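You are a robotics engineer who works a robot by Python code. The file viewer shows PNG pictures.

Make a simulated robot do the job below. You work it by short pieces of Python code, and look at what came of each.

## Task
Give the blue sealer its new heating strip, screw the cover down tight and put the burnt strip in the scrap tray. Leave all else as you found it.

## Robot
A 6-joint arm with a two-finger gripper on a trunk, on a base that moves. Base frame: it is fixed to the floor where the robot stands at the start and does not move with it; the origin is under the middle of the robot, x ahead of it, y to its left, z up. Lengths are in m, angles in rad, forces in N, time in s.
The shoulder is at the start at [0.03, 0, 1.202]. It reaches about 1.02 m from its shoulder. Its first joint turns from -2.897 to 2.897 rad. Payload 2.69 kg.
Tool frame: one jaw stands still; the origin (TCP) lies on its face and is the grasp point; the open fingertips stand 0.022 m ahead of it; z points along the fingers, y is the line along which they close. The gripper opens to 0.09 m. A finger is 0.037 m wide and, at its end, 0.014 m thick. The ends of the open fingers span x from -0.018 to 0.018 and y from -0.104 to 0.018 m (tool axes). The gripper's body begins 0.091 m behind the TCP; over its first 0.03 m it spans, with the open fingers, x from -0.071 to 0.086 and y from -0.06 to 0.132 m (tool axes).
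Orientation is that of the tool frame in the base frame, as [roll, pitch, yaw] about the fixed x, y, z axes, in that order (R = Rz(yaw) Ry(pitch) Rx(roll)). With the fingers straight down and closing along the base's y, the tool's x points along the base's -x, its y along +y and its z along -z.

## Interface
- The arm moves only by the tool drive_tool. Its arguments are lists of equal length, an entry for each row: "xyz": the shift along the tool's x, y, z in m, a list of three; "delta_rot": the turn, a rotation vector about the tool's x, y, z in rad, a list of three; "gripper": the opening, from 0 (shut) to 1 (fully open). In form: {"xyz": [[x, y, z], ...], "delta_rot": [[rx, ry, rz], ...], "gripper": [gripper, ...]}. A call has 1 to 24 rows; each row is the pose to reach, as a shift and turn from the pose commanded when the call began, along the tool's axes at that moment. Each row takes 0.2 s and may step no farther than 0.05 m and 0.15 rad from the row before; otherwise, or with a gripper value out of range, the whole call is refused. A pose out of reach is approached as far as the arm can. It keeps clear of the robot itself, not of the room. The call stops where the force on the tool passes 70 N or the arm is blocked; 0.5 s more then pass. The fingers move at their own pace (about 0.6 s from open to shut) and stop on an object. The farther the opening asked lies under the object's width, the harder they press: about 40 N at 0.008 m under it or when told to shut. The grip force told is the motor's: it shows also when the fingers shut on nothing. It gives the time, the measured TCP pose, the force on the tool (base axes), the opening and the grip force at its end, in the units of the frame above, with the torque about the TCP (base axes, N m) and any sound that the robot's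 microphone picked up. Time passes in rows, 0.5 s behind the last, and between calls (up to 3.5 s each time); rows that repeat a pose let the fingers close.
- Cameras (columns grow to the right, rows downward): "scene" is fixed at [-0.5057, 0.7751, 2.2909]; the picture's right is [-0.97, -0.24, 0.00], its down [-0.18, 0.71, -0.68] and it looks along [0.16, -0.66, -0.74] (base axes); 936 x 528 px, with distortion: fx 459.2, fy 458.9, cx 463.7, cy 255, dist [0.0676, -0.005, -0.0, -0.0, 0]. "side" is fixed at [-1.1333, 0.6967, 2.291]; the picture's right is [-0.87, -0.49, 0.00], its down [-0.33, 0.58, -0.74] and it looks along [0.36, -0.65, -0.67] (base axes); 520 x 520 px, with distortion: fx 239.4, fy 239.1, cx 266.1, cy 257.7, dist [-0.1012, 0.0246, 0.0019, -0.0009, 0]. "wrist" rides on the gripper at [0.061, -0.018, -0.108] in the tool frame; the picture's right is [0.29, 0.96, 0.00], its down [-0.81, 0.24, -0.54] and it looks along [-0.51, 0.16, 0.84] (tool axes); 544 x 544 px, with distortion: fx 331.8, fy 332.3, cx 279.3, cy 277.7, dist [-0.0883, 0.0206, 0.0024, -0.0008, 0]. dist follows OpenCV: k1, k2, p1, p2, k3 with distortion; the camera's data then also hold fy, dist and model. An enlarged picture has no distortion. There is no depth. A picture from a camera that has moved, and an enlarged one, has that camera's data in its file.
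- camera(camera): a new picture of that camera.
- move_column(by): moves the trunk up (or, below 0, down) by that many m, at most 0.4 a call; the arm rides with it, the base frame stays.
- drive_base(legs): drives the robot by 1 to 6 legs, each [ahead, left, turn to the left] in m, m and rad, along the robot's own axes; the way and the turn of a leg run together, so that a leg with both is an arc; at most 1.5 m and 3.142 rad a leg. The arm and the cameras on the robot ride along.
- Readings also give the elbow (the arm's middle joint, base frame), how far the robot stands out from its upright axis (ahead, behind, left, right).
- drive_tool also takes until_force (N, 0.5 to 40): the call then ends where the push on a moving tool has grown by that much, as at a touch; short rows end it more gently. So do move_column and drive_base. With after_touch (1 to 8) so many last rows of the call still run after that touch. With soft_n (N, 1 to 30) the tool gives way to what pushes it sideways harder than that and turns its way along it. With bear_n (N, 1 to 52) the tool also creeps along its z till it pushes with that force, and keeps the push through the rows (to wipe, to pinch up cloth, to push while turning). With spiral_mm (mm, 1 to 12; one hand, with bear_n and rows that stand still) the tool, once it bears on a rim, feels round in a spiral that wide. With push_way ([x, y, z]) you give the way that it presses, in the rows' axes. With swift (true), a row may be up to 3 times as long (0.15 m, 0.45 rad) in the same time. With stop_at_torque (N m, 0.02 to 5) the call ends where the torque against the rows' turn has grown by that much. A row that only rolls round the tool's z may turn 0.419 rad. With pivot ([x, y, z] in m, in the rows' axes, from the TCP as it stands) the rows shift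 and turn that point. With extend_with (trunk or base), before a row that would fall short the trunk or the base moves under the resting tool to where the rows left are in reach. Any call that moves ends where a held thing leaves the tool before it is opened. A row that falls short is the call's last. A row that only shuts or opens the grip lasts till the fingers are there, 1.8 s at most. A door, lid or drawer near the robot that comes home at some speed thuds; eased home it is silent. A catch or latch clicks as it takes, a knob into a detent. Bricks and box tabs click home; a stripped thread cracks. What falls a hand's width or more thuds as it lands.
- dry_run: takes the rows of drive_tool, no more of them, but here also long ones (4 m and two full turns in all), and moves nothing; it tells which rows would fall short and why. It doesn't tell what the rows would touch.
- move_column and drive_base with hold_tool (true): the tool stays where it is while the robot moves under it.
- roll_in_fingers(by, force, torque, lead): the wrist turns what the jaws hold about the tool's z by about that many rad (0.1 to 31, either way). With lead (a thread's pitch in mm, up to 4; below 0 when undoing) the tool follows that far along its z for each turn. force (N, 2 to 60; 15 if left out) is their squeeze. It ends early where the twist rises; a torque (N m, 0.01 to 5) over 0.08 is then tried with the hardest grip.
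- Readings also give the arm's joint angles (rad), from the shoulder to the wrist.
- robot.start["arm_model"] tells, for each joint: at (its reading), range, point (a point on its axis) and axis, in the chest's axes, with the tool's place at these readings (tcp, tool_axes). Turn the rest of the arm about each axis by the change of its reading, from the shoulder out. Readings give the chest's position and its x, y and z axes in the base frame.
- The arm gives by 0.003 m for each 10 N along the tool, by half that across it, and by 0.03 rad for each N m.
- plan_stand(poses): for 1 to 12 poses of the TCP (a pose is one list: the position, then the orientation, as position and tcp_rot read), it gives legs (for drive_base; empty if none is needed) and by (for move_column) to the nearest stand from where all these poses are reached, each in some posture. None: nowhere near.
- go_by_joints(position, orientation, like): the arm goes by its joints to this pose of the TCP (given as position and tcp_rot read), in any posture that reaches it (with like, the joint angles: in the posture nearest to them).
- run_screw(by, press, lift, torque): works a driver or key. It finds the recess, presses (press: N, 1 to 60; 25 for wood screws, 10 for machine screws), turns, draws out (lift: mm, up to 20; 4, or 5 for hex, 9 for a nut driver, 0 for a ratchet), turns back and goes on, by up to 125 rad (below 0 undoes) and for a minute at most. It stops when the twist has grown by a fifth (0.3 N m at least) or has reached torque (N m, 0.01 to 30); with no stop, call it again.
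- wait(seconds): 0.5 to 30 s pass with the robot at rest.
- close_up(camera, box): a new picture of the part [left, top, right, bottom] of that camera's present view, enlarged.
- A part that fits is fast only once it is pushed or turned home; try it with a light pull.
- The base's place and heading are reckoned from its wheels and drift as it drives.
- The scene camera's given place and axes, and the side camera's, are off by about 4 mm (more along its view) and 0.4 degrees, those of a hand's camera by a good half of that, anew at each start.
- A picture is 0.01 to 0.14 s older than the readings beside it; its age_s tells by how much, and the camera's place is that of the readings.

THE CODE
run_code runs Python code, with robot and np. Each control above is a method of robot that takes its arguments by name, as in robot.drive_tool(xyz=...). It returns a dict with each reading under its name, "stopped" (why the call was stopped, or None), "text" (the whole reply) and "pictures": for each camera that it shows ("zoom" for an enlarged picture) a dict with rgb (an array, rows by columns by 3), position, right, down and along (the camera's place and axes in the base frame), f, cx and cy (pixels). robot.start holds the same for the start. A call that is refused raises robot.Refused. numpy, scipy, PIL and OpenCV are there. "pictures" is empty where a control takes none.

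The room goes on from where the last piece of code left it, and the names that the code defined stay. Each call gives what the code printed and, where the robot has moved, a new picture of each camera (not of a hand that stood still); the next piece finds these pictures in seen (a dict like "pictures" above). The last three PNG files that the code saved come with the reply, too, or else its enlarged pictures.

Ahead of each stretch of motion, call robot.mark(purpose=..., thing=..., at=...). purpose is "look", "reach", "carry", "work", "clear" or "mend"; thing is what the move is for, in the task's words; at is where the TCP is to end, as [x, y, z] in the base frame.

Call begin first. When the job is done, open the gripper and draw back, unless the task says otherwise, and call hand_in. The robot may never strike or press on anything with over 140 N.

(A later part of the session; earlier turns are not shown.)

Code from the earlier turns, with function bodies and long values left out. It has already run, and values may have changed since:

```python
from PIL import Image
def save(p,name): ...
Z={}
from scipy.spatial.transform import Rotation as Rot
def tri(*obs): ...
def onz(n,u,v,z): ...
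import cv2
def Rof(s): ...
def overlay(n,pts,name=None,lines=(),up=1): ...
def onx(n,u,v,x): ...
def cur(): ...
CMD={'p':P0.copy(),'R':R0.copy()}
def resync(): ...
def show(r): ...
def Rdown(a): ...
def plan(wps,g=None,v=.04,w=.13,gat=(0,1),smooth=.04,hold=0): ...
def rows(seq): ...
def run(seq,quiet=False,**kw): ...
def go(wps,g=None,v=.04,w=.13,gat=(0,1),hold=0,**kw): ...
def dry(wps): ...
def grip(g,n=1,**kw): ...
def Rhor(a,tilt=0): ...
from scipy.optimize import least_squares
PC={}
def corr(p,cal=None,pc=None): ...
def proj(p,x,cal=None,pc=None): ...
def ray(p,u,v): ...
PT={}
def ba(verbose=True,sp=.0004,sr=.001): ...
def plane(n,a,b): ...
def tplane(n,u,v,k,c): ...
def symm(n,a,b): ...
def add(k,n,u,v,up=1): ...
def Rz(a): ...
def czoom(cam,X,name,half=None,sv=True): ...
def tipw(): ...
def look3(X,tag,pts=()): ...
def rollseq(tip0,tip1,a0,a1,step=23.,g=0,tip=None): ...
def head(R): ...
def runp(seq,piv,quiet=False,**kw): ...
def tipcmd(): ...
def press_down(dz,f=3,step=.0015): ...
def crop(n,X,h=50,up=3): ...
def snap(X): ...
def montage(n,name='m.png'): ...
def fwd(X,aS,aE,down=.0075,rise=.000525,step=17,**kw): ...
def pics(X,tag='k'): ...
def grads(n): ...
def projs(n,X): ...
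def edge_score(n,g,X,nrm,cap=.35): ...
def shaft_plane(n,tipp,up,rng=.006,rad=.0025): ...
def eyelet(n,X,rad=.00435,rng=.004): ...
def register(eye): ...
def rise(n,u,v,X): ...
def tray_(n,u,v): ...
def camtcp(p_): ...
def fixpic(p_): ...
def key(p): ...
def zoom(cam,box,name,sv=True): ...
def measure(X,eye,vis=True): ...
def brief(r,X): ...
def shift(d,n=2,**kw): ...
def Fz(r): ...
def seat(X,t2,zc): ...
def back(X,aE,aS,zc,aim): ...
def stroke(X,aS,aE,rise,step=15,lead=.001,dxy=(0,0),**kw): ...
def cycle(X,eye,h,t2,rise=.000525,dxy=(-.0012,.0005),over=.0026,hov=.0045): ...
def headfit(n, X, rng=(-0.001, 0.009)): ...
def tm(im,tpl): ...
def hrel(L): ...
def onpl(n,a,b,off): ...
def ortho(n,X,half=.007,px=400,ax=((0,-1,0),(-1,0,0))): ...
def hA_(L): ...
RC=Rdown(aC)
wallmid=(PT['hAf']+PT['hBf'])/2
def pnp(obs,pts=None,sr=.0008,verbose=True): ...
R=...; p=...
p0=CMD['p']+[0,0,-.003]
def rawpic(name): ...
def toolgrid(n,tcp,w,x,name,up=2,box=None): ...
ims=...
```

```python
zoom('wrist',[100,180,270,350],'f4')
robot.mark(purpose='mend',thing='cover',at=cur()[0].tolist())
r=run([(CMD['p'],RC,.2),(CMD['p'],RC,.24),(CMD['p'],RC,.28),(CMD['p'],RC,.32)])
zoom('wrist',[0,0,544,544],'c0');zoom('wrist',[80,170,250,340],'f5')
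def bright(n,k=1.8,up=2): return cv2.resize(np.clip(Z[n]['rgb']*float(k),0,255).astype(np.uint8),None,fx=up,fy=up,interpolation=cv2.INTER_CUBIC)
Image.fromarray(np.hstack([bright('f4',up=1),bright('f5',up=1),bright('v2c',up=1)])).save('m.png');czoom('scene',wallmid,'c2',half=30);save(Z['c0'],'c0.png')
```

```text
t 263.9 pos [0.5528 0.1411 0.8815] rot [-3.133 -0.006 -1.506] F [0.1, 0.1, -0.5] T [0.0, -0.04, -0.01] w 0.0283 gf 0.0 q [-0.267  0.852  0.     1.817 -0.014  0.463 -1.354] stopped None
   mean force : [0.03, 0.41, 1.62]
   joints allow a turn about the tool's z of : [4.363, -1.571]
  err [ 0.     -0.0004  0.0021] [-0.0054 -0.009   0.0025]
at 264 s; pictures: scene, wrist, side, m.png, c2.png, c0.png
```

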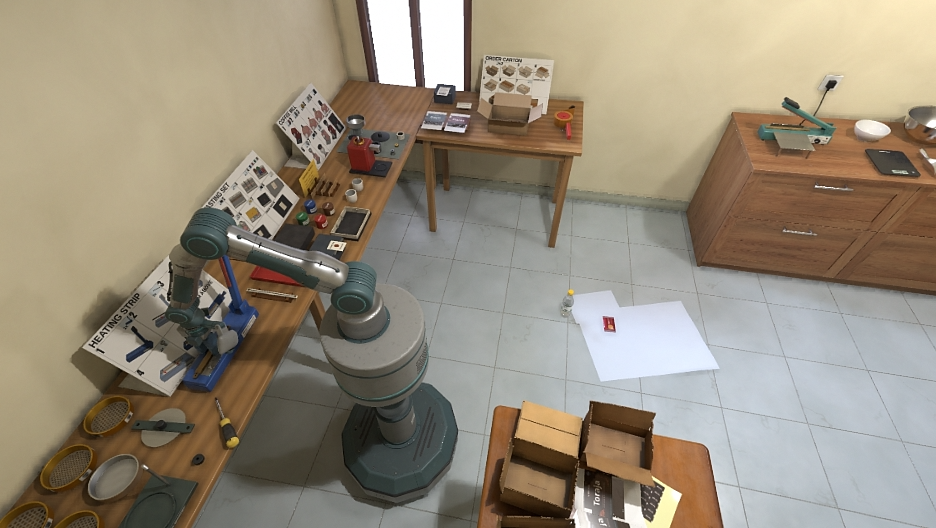

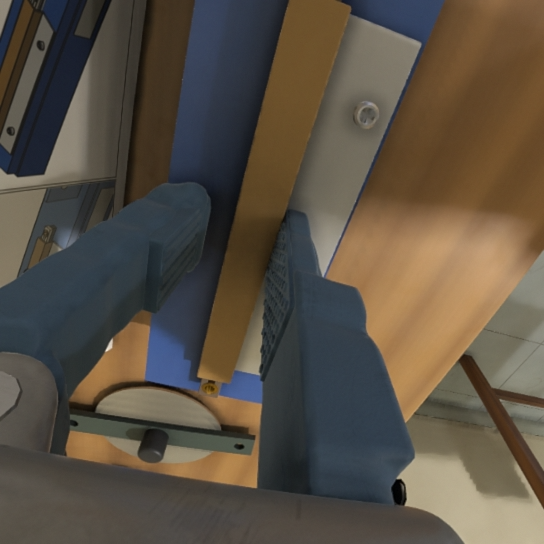

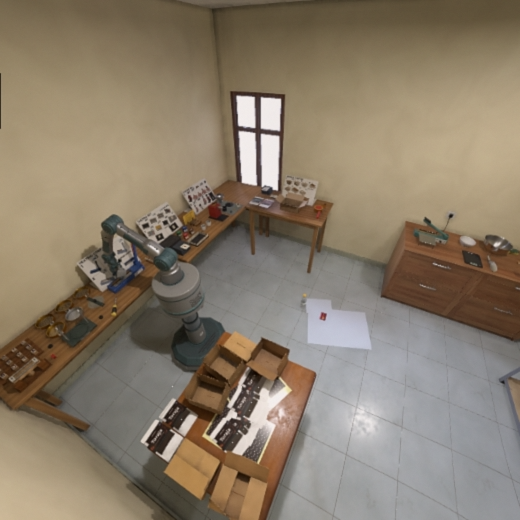

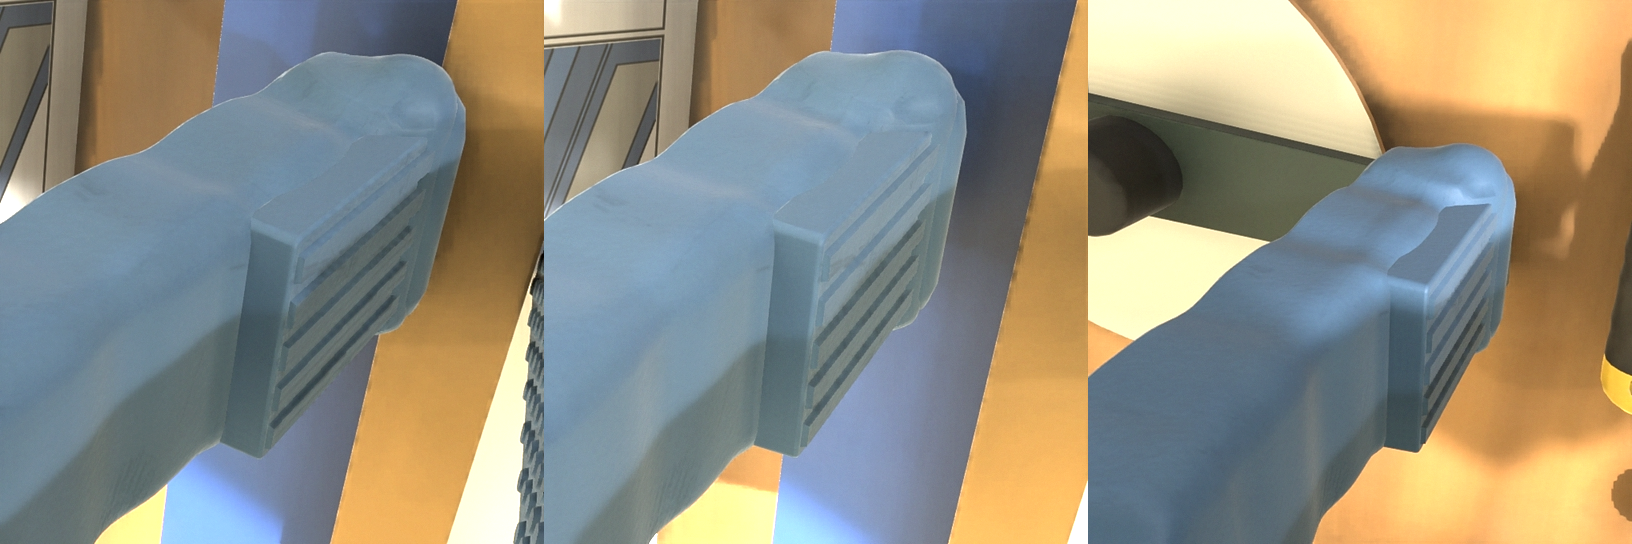

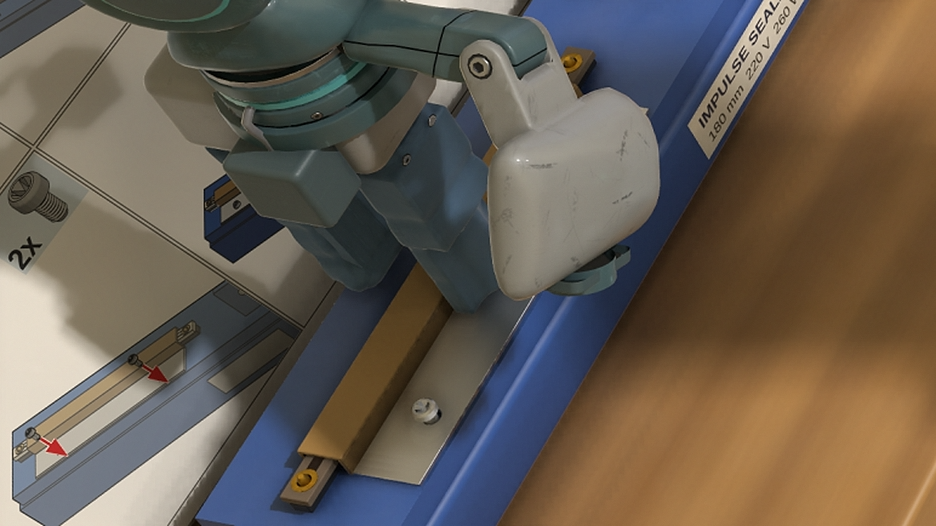

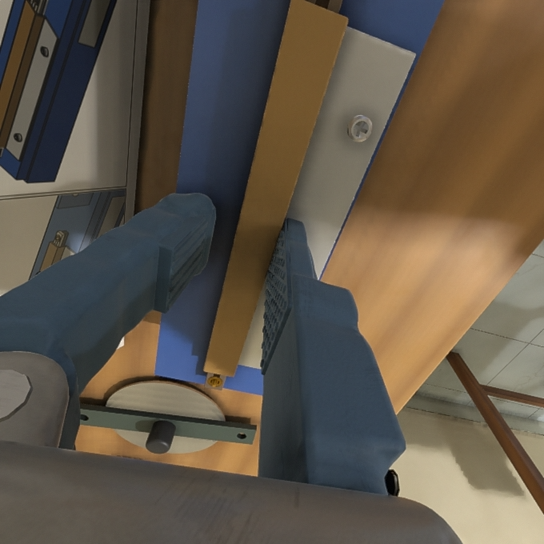

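```python
D={'f4':(.0147,(297,238),(262,457),(252,215),(222,444),(430,137)),'f5':(.0283,(278,235),(254,456),(229,215),(211,445),(388,131)),'v2c':(.0447,(338,287),(331,451),(300,273),(298,447),(403,205))}
PP={}
for n,(w,a,b,c,d_,f_) in D.items():
    print(n,symm(n,a,b),symm(n,c,d_));PP[n]=np.array([tplane(n,*q,0,.013)[1:] for q in (a,c,f_)]);print(PP[n])
def rot2(a): return np.array([[np.cos(a),np.sin(a)],[-np.sin(a),np.cos(a)]])
s=least_squares(lambda x:np.ravel([(PP['v2c']-x[:2])@rot2(x[2+i]).T+x[:2]-PP[n] for i,n in enumerate(('f4','f5'))]),[-.05,-.1,.3,.15],x_scale=.01);print(s.x,s.fun)
for n,pts in [('f4',[(290,68),(310,56),(330,52),(365,57),(405,54),(430,60),(448,76),(458,97),(465,112)]),('f5',[(250,66),(270,53),(290,51),(320,54),(355,50),(385,57),(405,76),(415,93),(421,110)])]:
    for x in (.014,.016,.018): print(n,x,[(tplane(n,*q,0,x)[1:]*1000).round(1).tolist() for q in pts])
im=bright('f2',1.8,1)[200:360,280:480];im2=bright('c2',1.8,1)[180:340,270:470];Image.fromarray(cv2.resize(np.hstack([im,im2]),None,fx=4,fy=4,interpolation=cv2.INTER_CUBIC)).save('m.png')
```

```text
f4 (array([ 0.0135, -0.0275, -0.0297]), array([-0.0003, -0.    ])) (array([ 0.014 , -0.032 , -0.0285]), array([-0.0003, -0.0001]))
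[[-0.0276 -0.0288]
 [-0.0323 -0.0268]
 [-0.0186  0.001 ]]
f5 (array([ 0.0136, -0.0358, -0.0273]), array([-0.0003, -0.0001])) (array([ 0.014 , -0.0405, -0.0266]), array([-0.0003, -0.0001]))
[[-0.0361 -0.0262]
 [-0.041  -0.0248]
 [-0.0318  0.0043]]
v2c (array([ 0.0134, -0.0457, -0.0263]), array([-0.0003, -0.0001])) (array([ 0.014 , -0.0503, -0.0263]), array([-0.0003, -0.0001]))
[[-0.0459 -0.0256]
 [-0.051  -0.0246]
 [-0.0471  0.0048]]
[-0.0459 -0.0822  0.3298  0.174 ] [ 0.      0.0001  0.0002  0.0007 -0.0002 -0.0005 -0.0001 -0.0003  0.0001  0.0002 -0.0002 -0.0005]
f4 0.014 [[-36.8, 7.5], [-35.5, 13.0], [-33.7, 16.1], [-29.4, 17.8], [-24.9, 22.9], [-21.5, 23.3], [-18.6, 19.3], [-16.6, 13.1], [-15.3, 8.9]]
f4 0.016 [[-35.9, 2.6], [-34.8, 7.9], [-33.0, 10.9], [-28.9, 12.5], [-24.5, 17.4], [-21.3, 17.8], [-18.5, 14.0], [-16.6, 8.0], [-15.4, 3.9]]
f4 0.018 [[-35.1, -2.2], [-34.0, 2.8], [-32.2, 5.7], [-28.4, 7.2], [-24.2, 11.9], [-21.1, 12.3], [-18.4, 8.7], [-16.6, 2.9], [-15.4, -1.0]]
f5 0.014 [[-50.0, 9.9], [-49.4, 15.9], [-47.6, 18.5], [-44.2, 20.4], [-40.8, 25.5], [-36.9, 26.1], [-33.2, 21.1], [-30.9, 16.1], [-29.2, 11.0]]
f5 0.016 [[-48.6, 5.0], [-48.0, 10.7], [-46.3, 13.2], [-43.1, 15.0], [-39.8, 19.9], [-36.0, 20.5], [-32.5, 15.7], [-30.3, 10.9], [-28.7, 6.0]]
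f5 0.018 [[-47.3, 0.0], [-46.7, 5.5], [-45.0, 7.9], [-42.0, 9.6], [-38.8, 14.3], [-35.2, 14.9], [-31.8, 10.3], [-29.7, 5.7], [-28.2, 1.0]]
at 264 s; pictures: m.png
```

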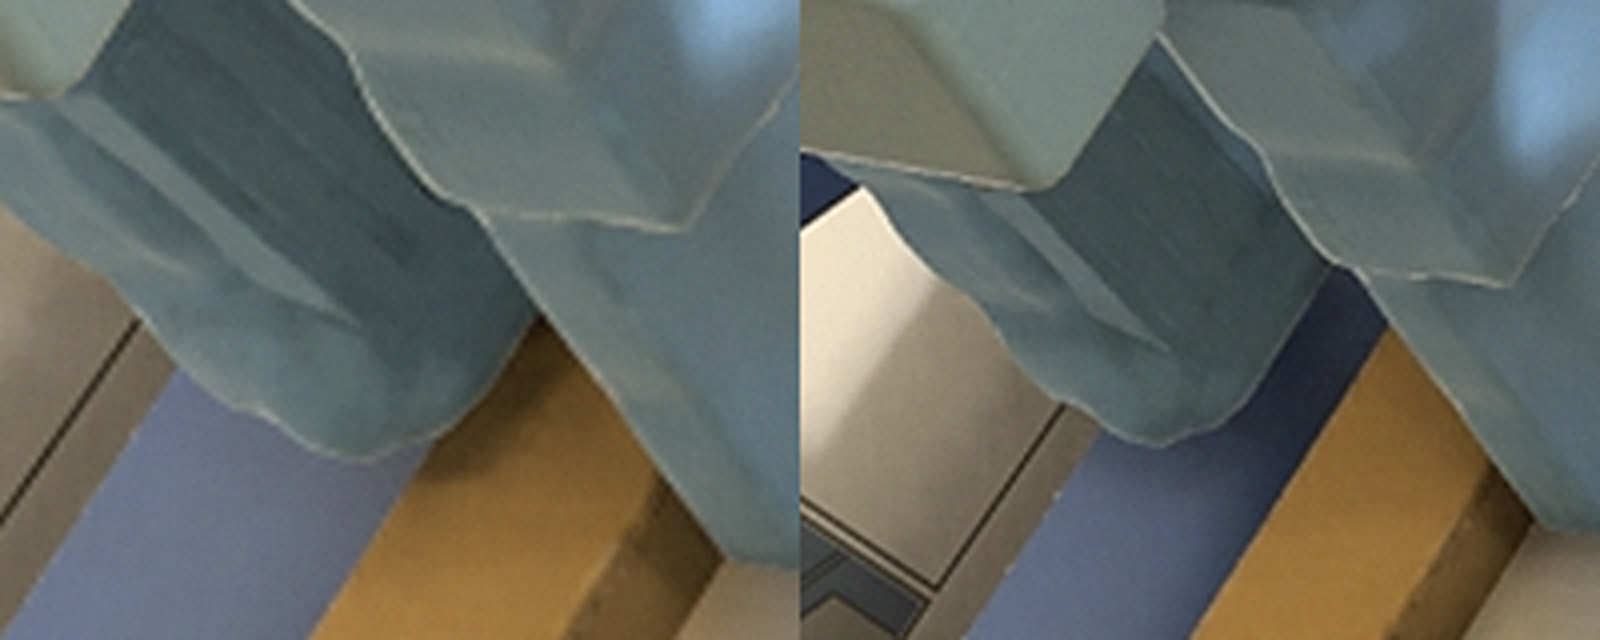

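```python
def Rx(a): return Rot.from_rotvec([np.radians(a),0,0]).as_matrix()
zoom('wrist',[170,130,330,290],'c1',sv=False)
print([tplane('c0',*uv,2,.0115) for uv in [(348,17),(234,377),(205,372)]])
piv=np.array([0,0,.0115]);Pw=CMD['p']+RC@piv
seq=[(Pw+[0,0,.0003]-RC@piv,RC,.245)]+[(Pw+[0,0,.0006]+.0003*RC[:,1]-RC@Rx(-a)@piv,RC@Rx(-a),.245) for a in (1.5,4,7,10,12.5,14,15)]
robot.mark(purpose='reach',thing='cover',at=seq[-1][0].tolist())
r=run(seq,until_force=5)
zoom('wrist',[0,0,544,544],'c0');zoom('wrist',[170,130,330,290],'c1');czoom('scene',wallmid,'c2',half=30)
```

```text
[array([ 0.0877, -0.0006,  0.0115]), array([-0.0877,  0.0004,  0.0115]), array([-0.0882, -0.0174,  0.0115])]
t 266.2 pos [0.5562 0.1401 0.8818] rot [ 2.879 -0.005 -1.505] F [0.7, -0.3, 0.5] T [0.02, 0.0, 0.03] w 0.0216 gf 0.0 q [-0.244  0.963  0.     1.573  0.054  0.86  -1.431] stopped None
   joints allow a turn about the tool's z of : [4.363, -1.571]
  err [ 0.0008 -0.0015  0.0022] [-0.005   0.0005  0.0034]
at 266 s; pictures: scene, wrist, side, c0.png, c1.png, c2.png
```

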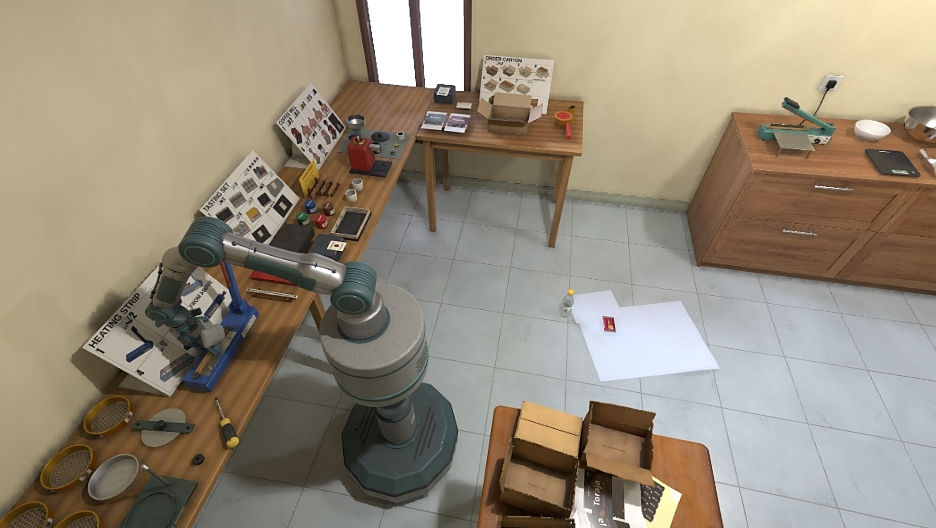

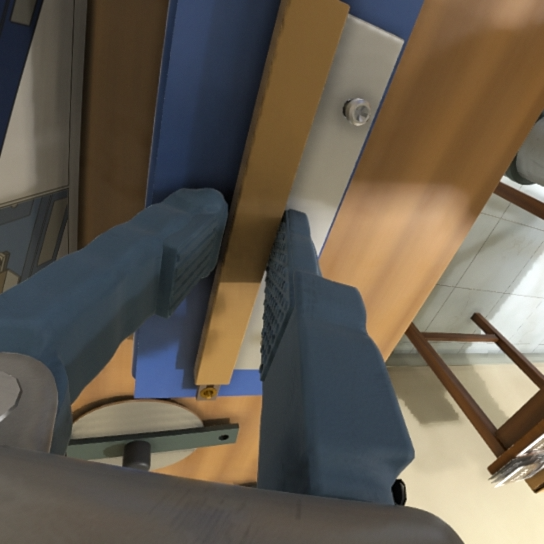

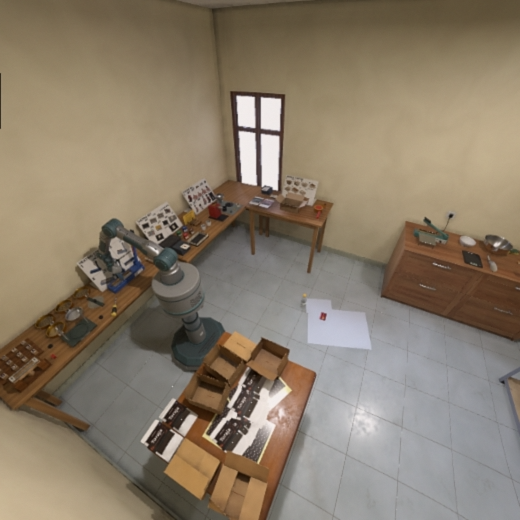

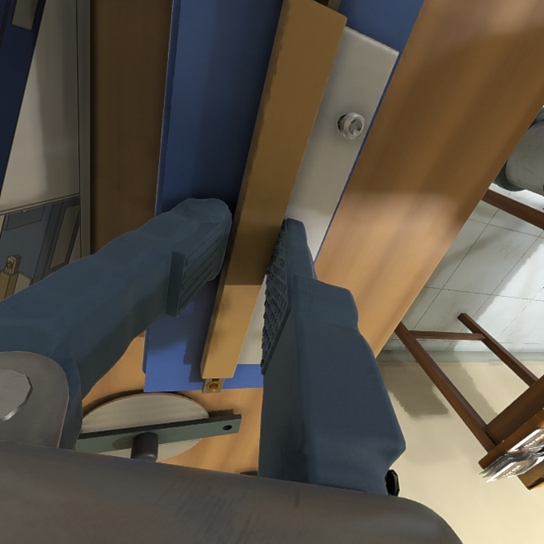

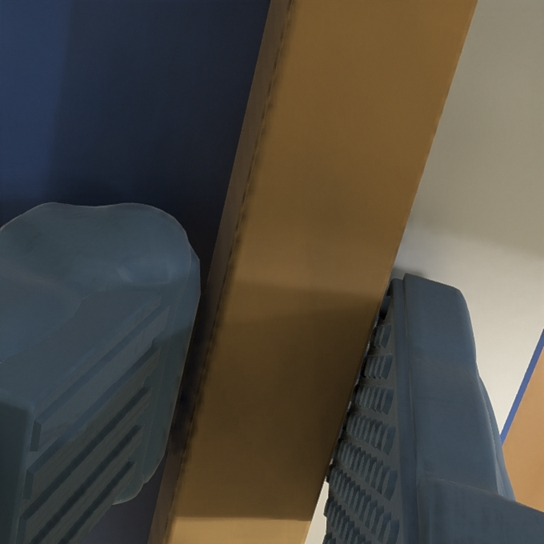

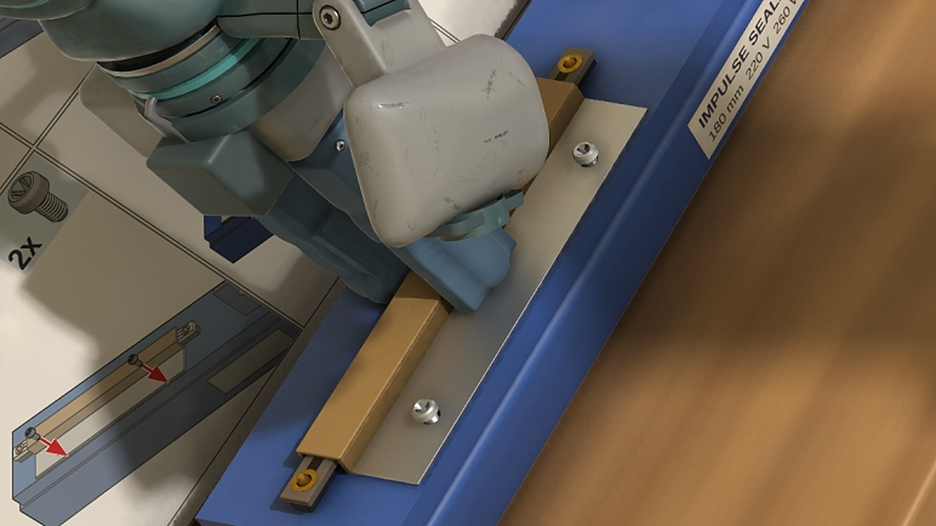

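```python
RCt=CMD['R'].copy()
r=run([(CMD['p'],RCt,.205),(CMD['p'],RCt,.165),(CMD['p'],RCt,.165)])
zoom('wrist',[0,0,544,544],'cg0');zoom('wrist',[270,0,430,160],'cg1');zoom('wrist',[165,325,265,425],'cg2',sv=False);czoom('scene',wallmid,'cg3',half=30)
COV0=dict(cmd=CMD['p'].copy(),tcp=Z['cg0']['tcp'])
```

```text
t 267.3 pos [0.5556 0.141  0.8836] rot [ 2.888 -0.005 -1.507] F [-0.1, 0.5, 0.2] T [-0.05, 0.08, -0.02] w 0.018 gf 16.5 q [-0.244  0.96   0.     1.58   0.052  0.852 -1.429] stopped None
   mean force : [0.17, 0.03, 0.47]
   joints allow a turn about the tool's z of : [4.363, -1.571]
  err [ 0.0002 -0.0006  0.004 ] [-0.0045 -0.0085  0.0015]
at 267 s; pictures: scene, wrist, side, cg0.png, cg1.png, cg3.png
```

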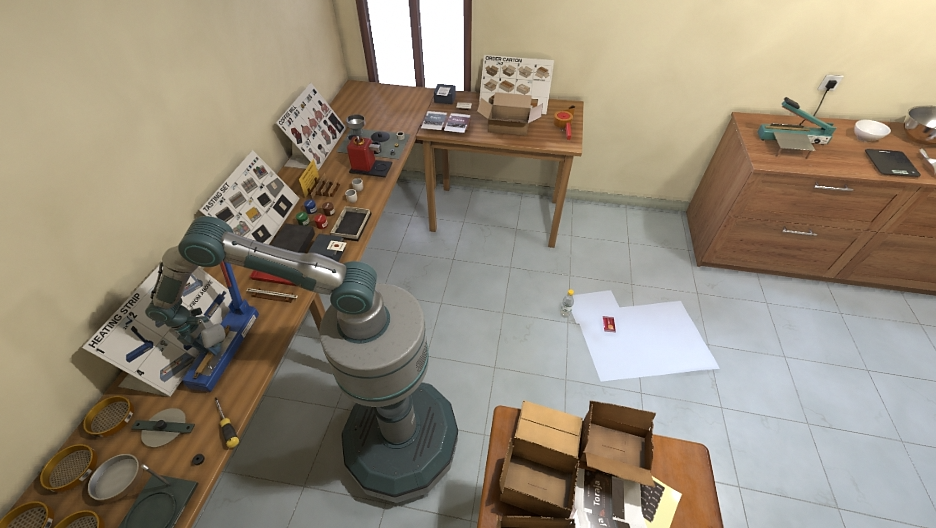

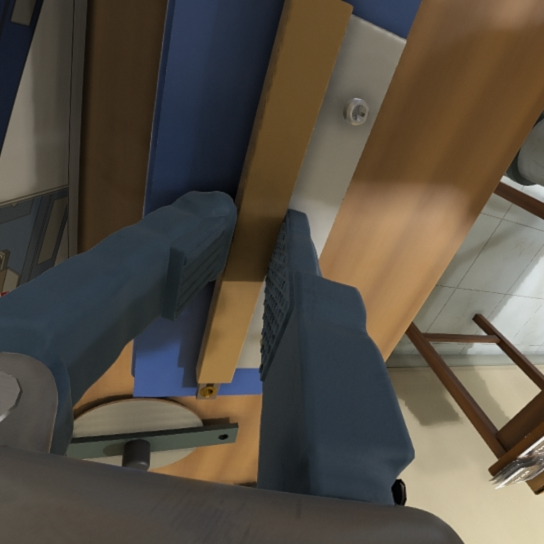

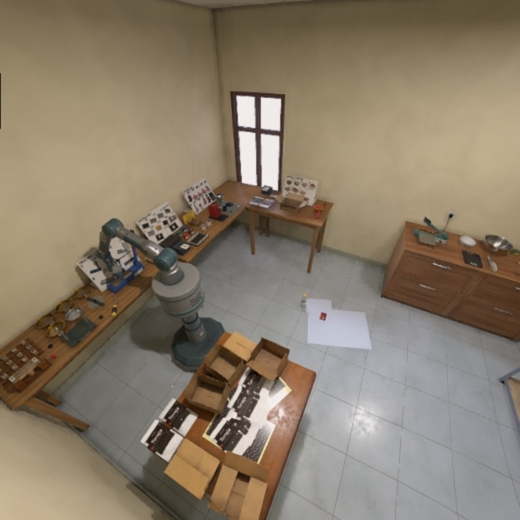

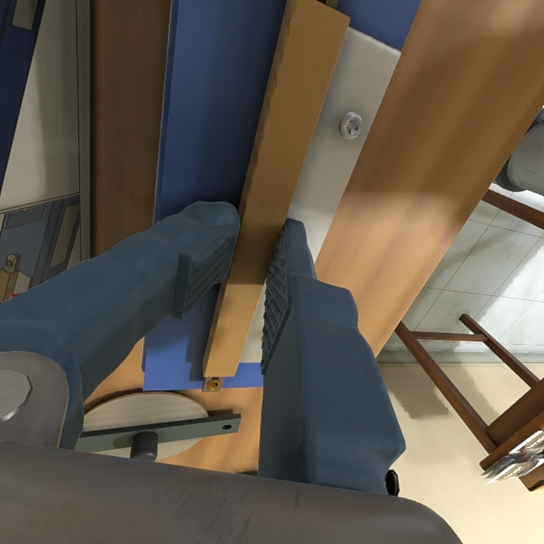

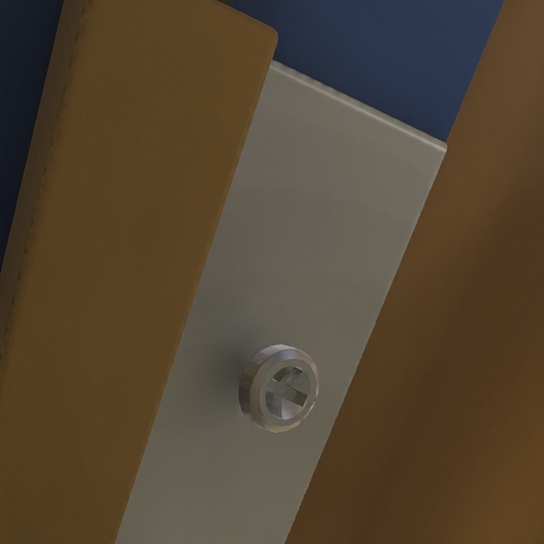

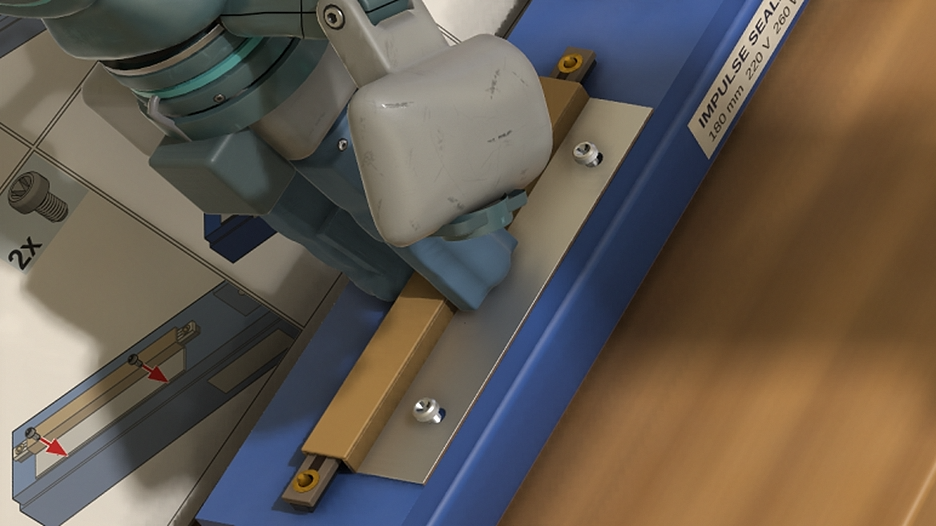

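```python
robot.mark(purpose='carry',thing='cover',at=[.44,-.27,.845])
p0=CMD['p'].copy();d=-.0009*RC[:,1]
r=run([(p0+d*s+[0,0,z],RCt,.165) for s,z in [(.5,.001),(1,.002),(1,.003),(1,.004),(1,.005),(1,.0065),(1,.008),(1,.010),(1,.012),(1,.014)]],until_force=4)
zoom('wrist',[270,0,430,160],'cg1');zoom('wrist',[165,325,265,425],'cg2',sv=False);czoom('scene',wallmid,'cg3',half=30);czoom('side',wallmid,'cg4')
```

```text
t 269.8 pos [0.5569 0.1416 0.8966] rot [ 2.889 -0.005 -1.507] F [0.7, -0.1, -1.4] T [0.02, -0.02, -0.01] w 0.018 gf 16.8 q [-0.244  0.935  0.     1.583  0.051  0.869 -1.429] stopped None
   joints allow a turn about the tool's z of : [4.363, -1.571]
  err [ 0.0006 -0.0001  0.003 ] [-0.0044 -0.0095  0.0015]
at 270 s; pictures: scene, wrist, side, cg1.png, cg3.png, cg4.png
```

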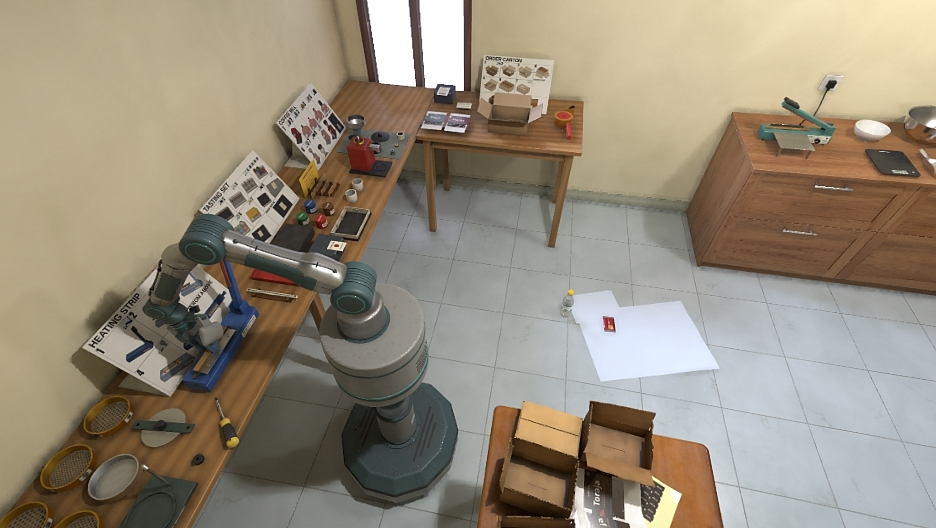

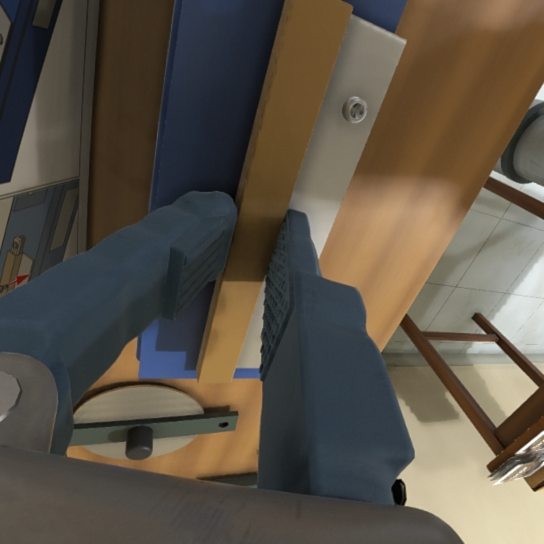

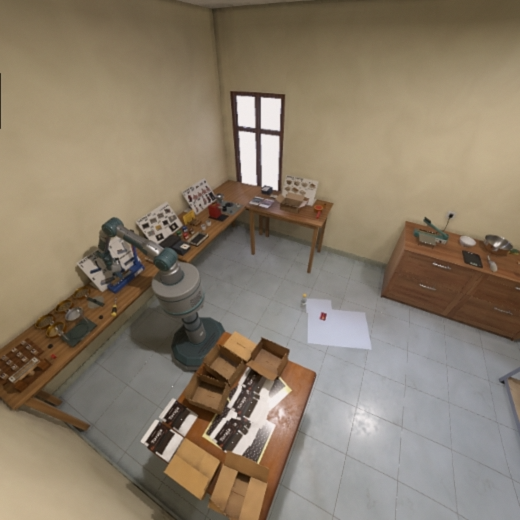

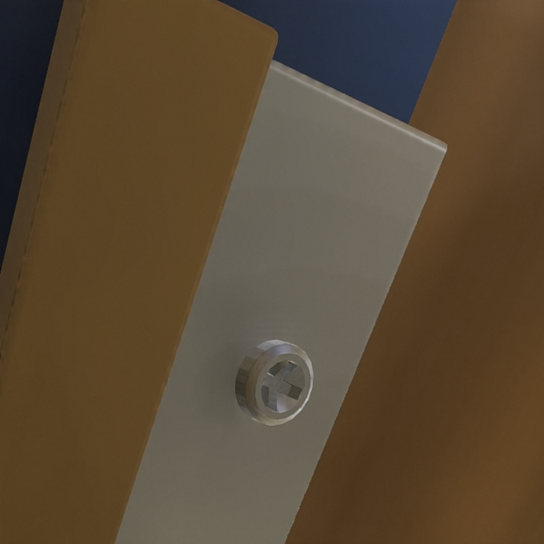

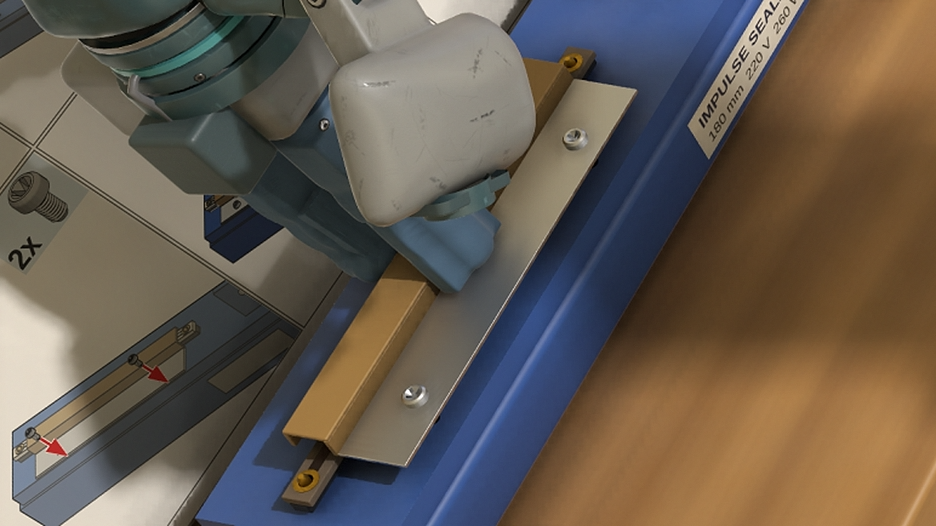

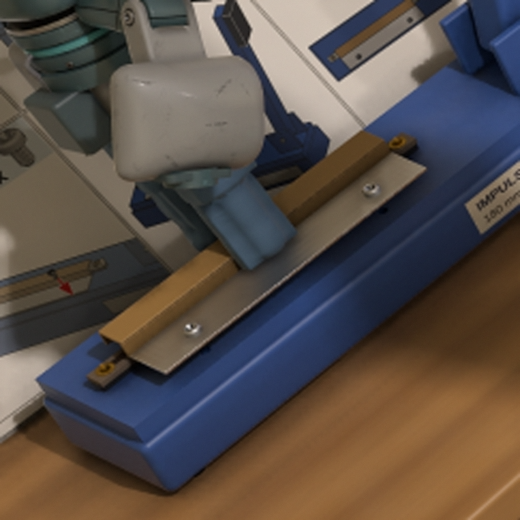

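```python
Z['cL1']=Z['cg1'];Z['cL2']=Z['cg2'];Z['cL3']=Z['cg3'];Z['cL4']=Z['cg4']
zoom('scene',[230,220,340,305],'y1');zoom('side',[130,235,170,275],'y2');save(Z['n1'],'n1.png')
```

```text
at 270 s; pictures: y1.png, y2.png, n1.png
```

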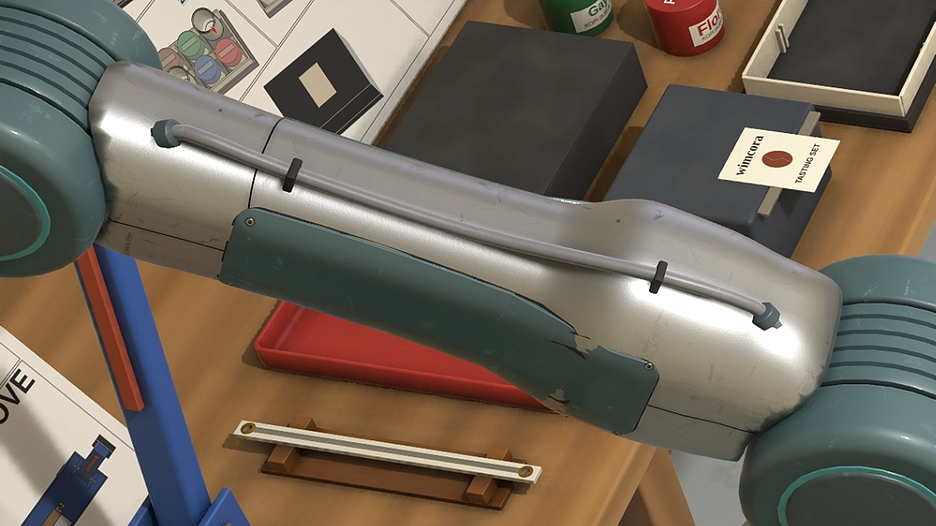

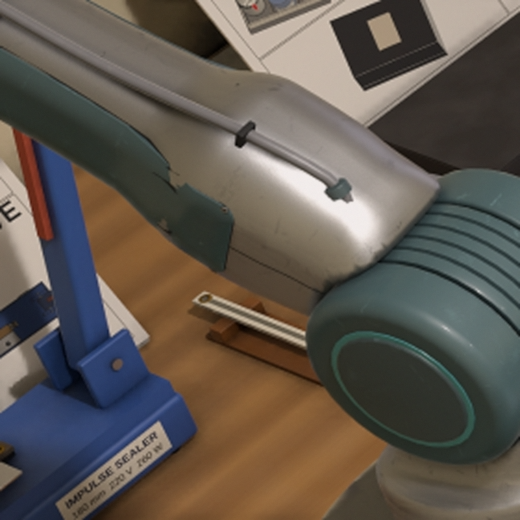

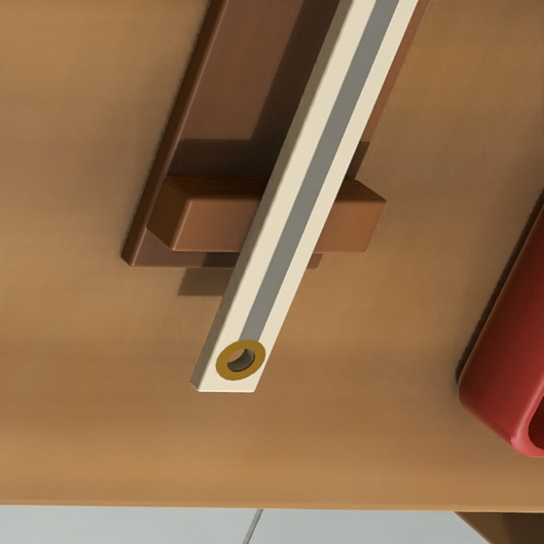

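```python
eN,e_=tri(('s4',604,394),('w1',118,73),('n1',241,360),('y1',526,471));print('eN',eN,e_)
eF=onz('s4',175,326,eN[2]);print('eF',eF,np.linalg.norm(eF-eN),tri(('s4',175,326),('y2',206,298)))
print('block',tri(('n1',171,250),('s4',539,430)),tri(('n1',386,200),('s4',553,354)),'plate',tri(('n1',131,265),('s4',567,448)))
print('far block',[onz('s4',*q,.817) for q in [(204,375),(232,380),(250,306),(276,310)]])
print('tray rim corner',tri(('n1',515,445),('s4',715,289)))
for z in (.817,.82): print(z,'outer',[onz('s4',*q,z)[:2] for q in [(275,82),(770,155),(782,165),(724,278),(705,286),(196,207),(185,197),(256,88)]])
print('black box',tri(('s4',603,25),('g3',263,361)),onz('s4',627,87,.8),onz('s4',358,48,.8),tri(('y1',632,42),('g3',127,368)),tri(('y1',648,88),('g3',137,339)))
print('grey box',tri(('y1',668,85),('g3',167,350)),onz('s4',763,88,.8),tri(('y1',813,103),('g3',170,280)))
```

```text
eN [ 0.4334 -0.1708  0.821 ] [0.0004, 0.0004, 0.0004, 0.0001]
eF [ 0.6294 -0.1595  0.821 ] 0.19630526278924607 (array([ 0.6311, -0.161 ,  0.8188]), [0.0001, 0.0001])
block (array([ 0.4544, -0.1503,  0.8158]), [0.0002, 0.0002]) (array([ 0.4684, -0.1882,  0.8162]), [0.0002, 0.0002]) plate (array([ 0.4455, -0.1513,  0.8046]), [0.0, 0.0])
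far block [array([ 0.6059, -0.1413,  0.817 ]), array([ 0.5929, -0.1418,  0.817 ]), array([ 0.6072, -0.1797,  0.817 ]), array([ 0.5952, -0.1804,  0.817 ])]
tray rim corner (array([ 0.4172, -0.2373,  0.8192]), [0.0017, 0.0017])
0.817 outer [array([ 0.6659, -0.2983]), array([ 0.4298, -0.3124]), array([ 0.4219, -0.3083]), array([ 0.4167, -0.2432]), array([ 0.4226, -0.2372]), array([ 0.6602, -0.2239]), array([ 0.668 , -0.2278]), array([ 0.6723, -0.293 ])]
0.82 outer [array([ 0.6635, -0.2961]), array([ 0.4279, -0.3102]), array([ 0.42  , -0.3061]), array([ 0.4148, -0.2412]), array([ 0.4207, -0.2351]), array([ 0.6578, -0.2218]), array([ 0.6656, -0.2258]), array([ 0.6699, -0.2908])]
black box (array([ 0.521 , -0.3515,  0.8237]), [0.0117, 0.0117]) [ 0.5224 -0.3466  0.8   ] [ 0.6537 -0.3386  0.8   ] (array([ 0.5281, -0.5273,  0.8583]), [0.0021, 0.0021]) (array([ 0.5355, -0.5371,  0.7994]), [0.0017, 0.0017])
grey box (array([ 0.4716, -0.4794,  0.8692]), [0.001, 0.001]) [ 0.4622 -0.361   0.8   ] (array([ 0.3618, -0.4839,  0.8748]), [0.0006, 0.0006])
at 270 s; pictures: none, as the robot has not moved
```

```python
pK=np.array([.4415,-.2693,.8436])
robot.mark(purpose='carry',thing='cover',at=pK.tolist())
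r=go([(CMD['p']+[-.015,0,.018],RCt),((.43,.10,.915),RCt),((.41,.02,.915),RCt),((.41,-.17,.905),RCt),(pK+[-.008,.015,.045],RCt),(pK+[0,0,.036],RCt)],v=.024)
zoom('wrist',[0,0,544,544],'k0');zoom('scene',[250,230,340,305],'k1');zoom('scene',[165,300,265,395],'k2')
```

```text
t 275.4 pos [ 0.44   -0.2684  0.8826] rot [ 2.883 -0.005 -1.507] F [0.3, 0.3, -0.7] T [-0.02, 0.01, -0.01] w 0.018 gf 16.4 q [ 0.51   0.867  0.     1.817 -0.229  0.682 -1.95 ] stopped None
   joints allow a turn about the tool's z of : [4.887, -1.047]
  err [-0.0015  0.0009  0.003 ] [-0.0048 -0.0035  0.0015]
at 275 s; pictures: scene, wrist, side, k0.png, k1.png, k2.png
```

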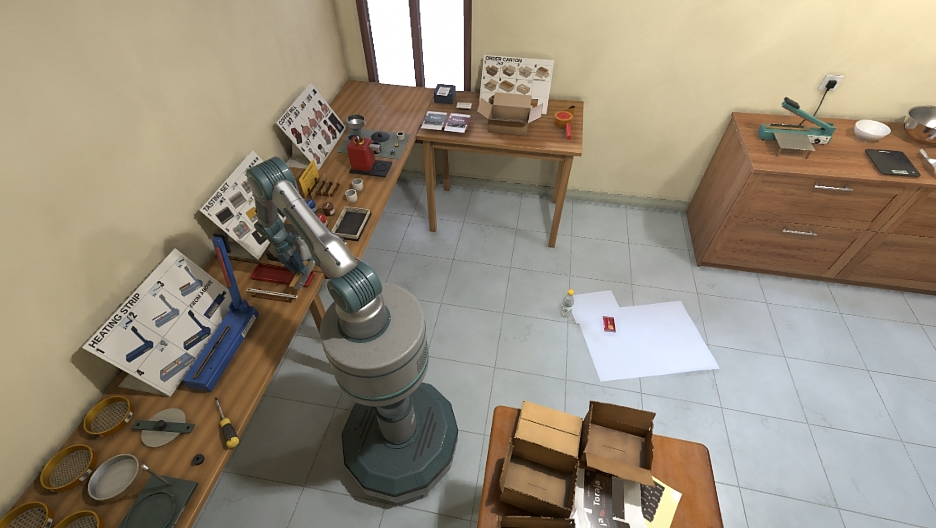

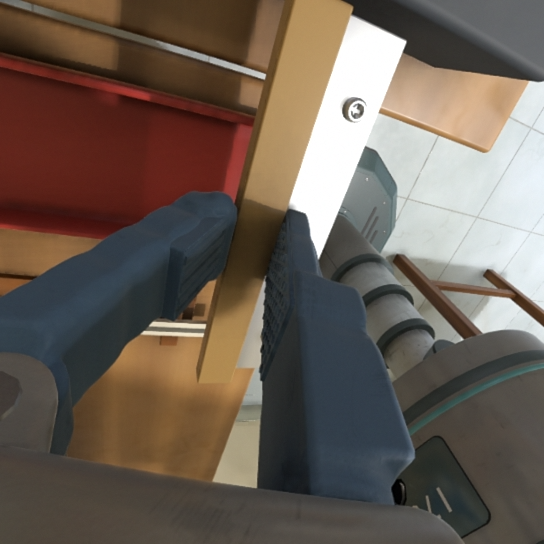

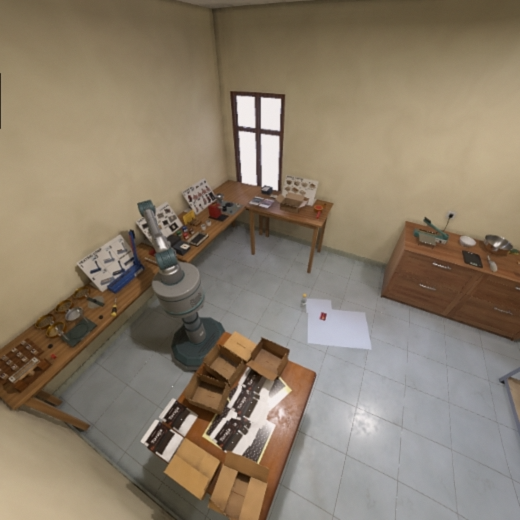

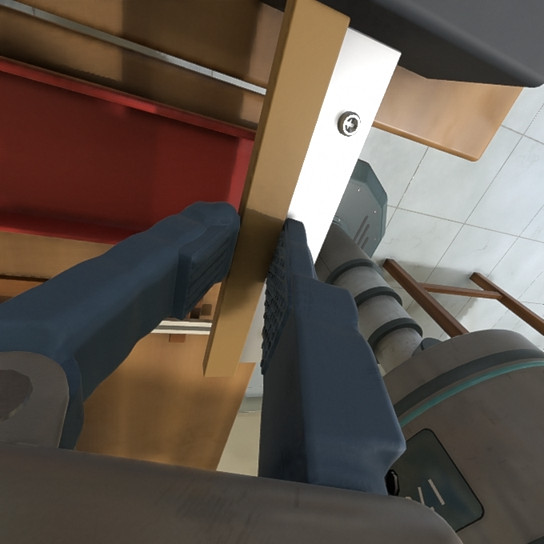

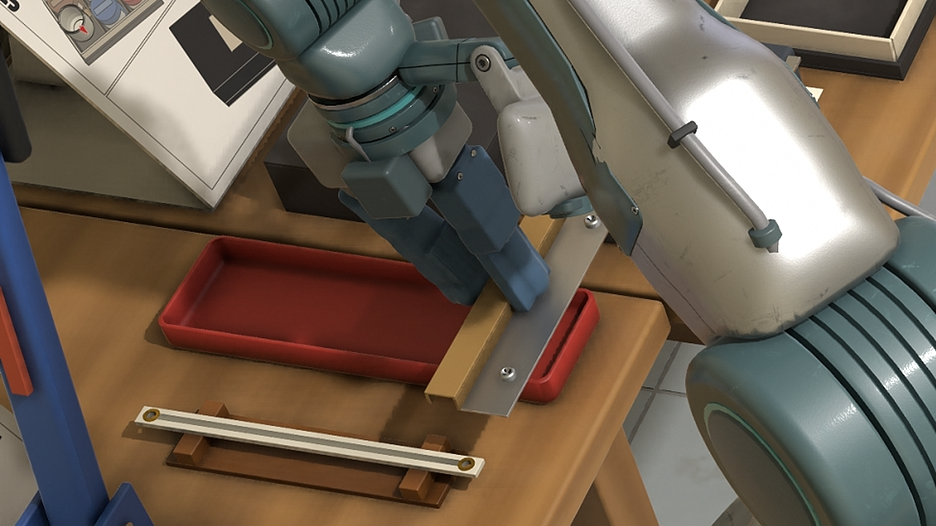

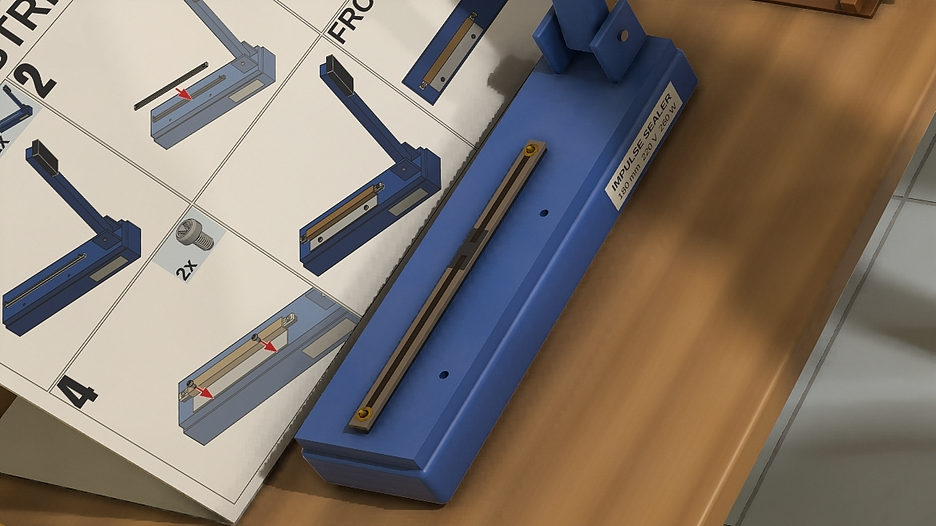

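```python
print('screwA',tri(('k0',351,124),('k1',591,220)));zA=tri(('k0',351,124),('k1',591,220))[0][2]
print('screwB',onz('k1',507,372,zA),'c2',onz('k1',508,415,zA-.004),'hBb',onz('k1',425,393,zA+.0065),'c1',onz('k0',401,53,zA-.004),'hAf',onz('k0',350,16,zA+.0065))
print('box foot',[onz('k0',*q,.8) for q in [(428,79),(399,66),(285,12),(260,1)]])
pl=[plane('k0',(0,57),(256,130)),plane('s4',(275,82),(770,155))]
for x in (.44,.55):
    A=np.array([[n[1],n[2]] for n,c in pl]);b=np.array([c-n[0]*x for n,c in pl]);print('far rim',x,np.linalg.solve(A,b))
pl=[plane('k0',(260,1),(428,79)),plane('s4',(763,88),(935,110))]
for x in (.42,.46):
    A=np.array([[n[1],n[2]] for n,c in pl]);b=np.array([c-n[0]*x for n,c in pl]);print('box',x,np.linalg.solve(A,b))
print('tray floor end',onz('k0',240,140,.803),onz('k0',228,200,.803))
```

```text
screwA (array([ 0.4227, -0.3292,  0.8634]), [0.0006, 0.0006])
screwB [ 0.4157 -0.2095  0.8634] c2 [ 0.4027 -0.1837  0.8594] hBb [ 0.4492 -0.1798  0.8699] c1 [ 0.4127 -0.3579  0.8594] hAf [ 0.4417 -0.3568  0.8699]
box foot [array([ 0.3531, -0.3679,  0.8   ]), array([ 0.3752, -0.3664,  0.8   ]), array([ 0.4463, -0.3625,  0.8   ]), array([ 0.4589, -0.3616,  0.8   ])]
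far rim 0.44 [-0.3113  0.8177]
far rim 0.55 [-0.3038  0.8188]
box 0.42 [-0.3638  0.8008]
box 0.46 [-0.3616  0.7995]
tray floor end [ 0.4516 -0.3015  0.803 ] [ 0.449  -0.2657  0.803 ]
at 275 s; pictures: none, as the robot has not moved
```

```python
r=go([(CMD['p']+[.002,-.001,-.012],RCt),(CMD['p']+[.002,-.001,-.033],RCt)],v=.009)
zoom('wrist',[0,0,544,544],'k0',sv=False);zoom('scene',[265,250,335,305],'k1',sv=False)
r=press_down(.009,2.5)
zoom('wrist',[0,0,544,544],'k0');zoom('scene',[265,250,335,305],'k1');zoom('wrist',[270,0,430,160],'cg1')
```

```text
t 276.9 pos [ 0.4424 -0.2713  0.8504] rot [ 2.883 -0.003 -1.507] F [-0.3, 0.1, -0.8] T [-0.02, -0.04, 0.0] w 0.018 gf 16.9 q [ 0.511  0.941  0.     1.782 -0.239  0.646 -1.937] stopped None
   joints allow a turn about the tool's z of : [4.887, -1.047]
  err [-0.0011 -0.001   0.0038] [-0.0028 -0.0034  0.0015]
t 278.1 pos [ 0.4439 -0.2711  0.8475] rot [ 2.883 -0.005 -1.507] F [0.3, -0.4, 0.5] T [-0.03, 0.06, -0.02] w 0.018 gf 16.4 q [ 0.511  0.949  0.     1.777 -0.241  0.642 -1.936] stopped stopped in row 4: the force on the tool changed by as much as was asked; the commanded pose now lies on the row's line, as far along as the tool got
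   joints allow a turn about the tool's z of : [4.887, -1.047]
   stopped in row 4 : the force on the tool changed by as much as was asked; the commanded pose now lies on the row's line, as far along as the tool got
at 278 s; pictures: scene, wrist, side, k0.png, k1.png, cg1.png
```

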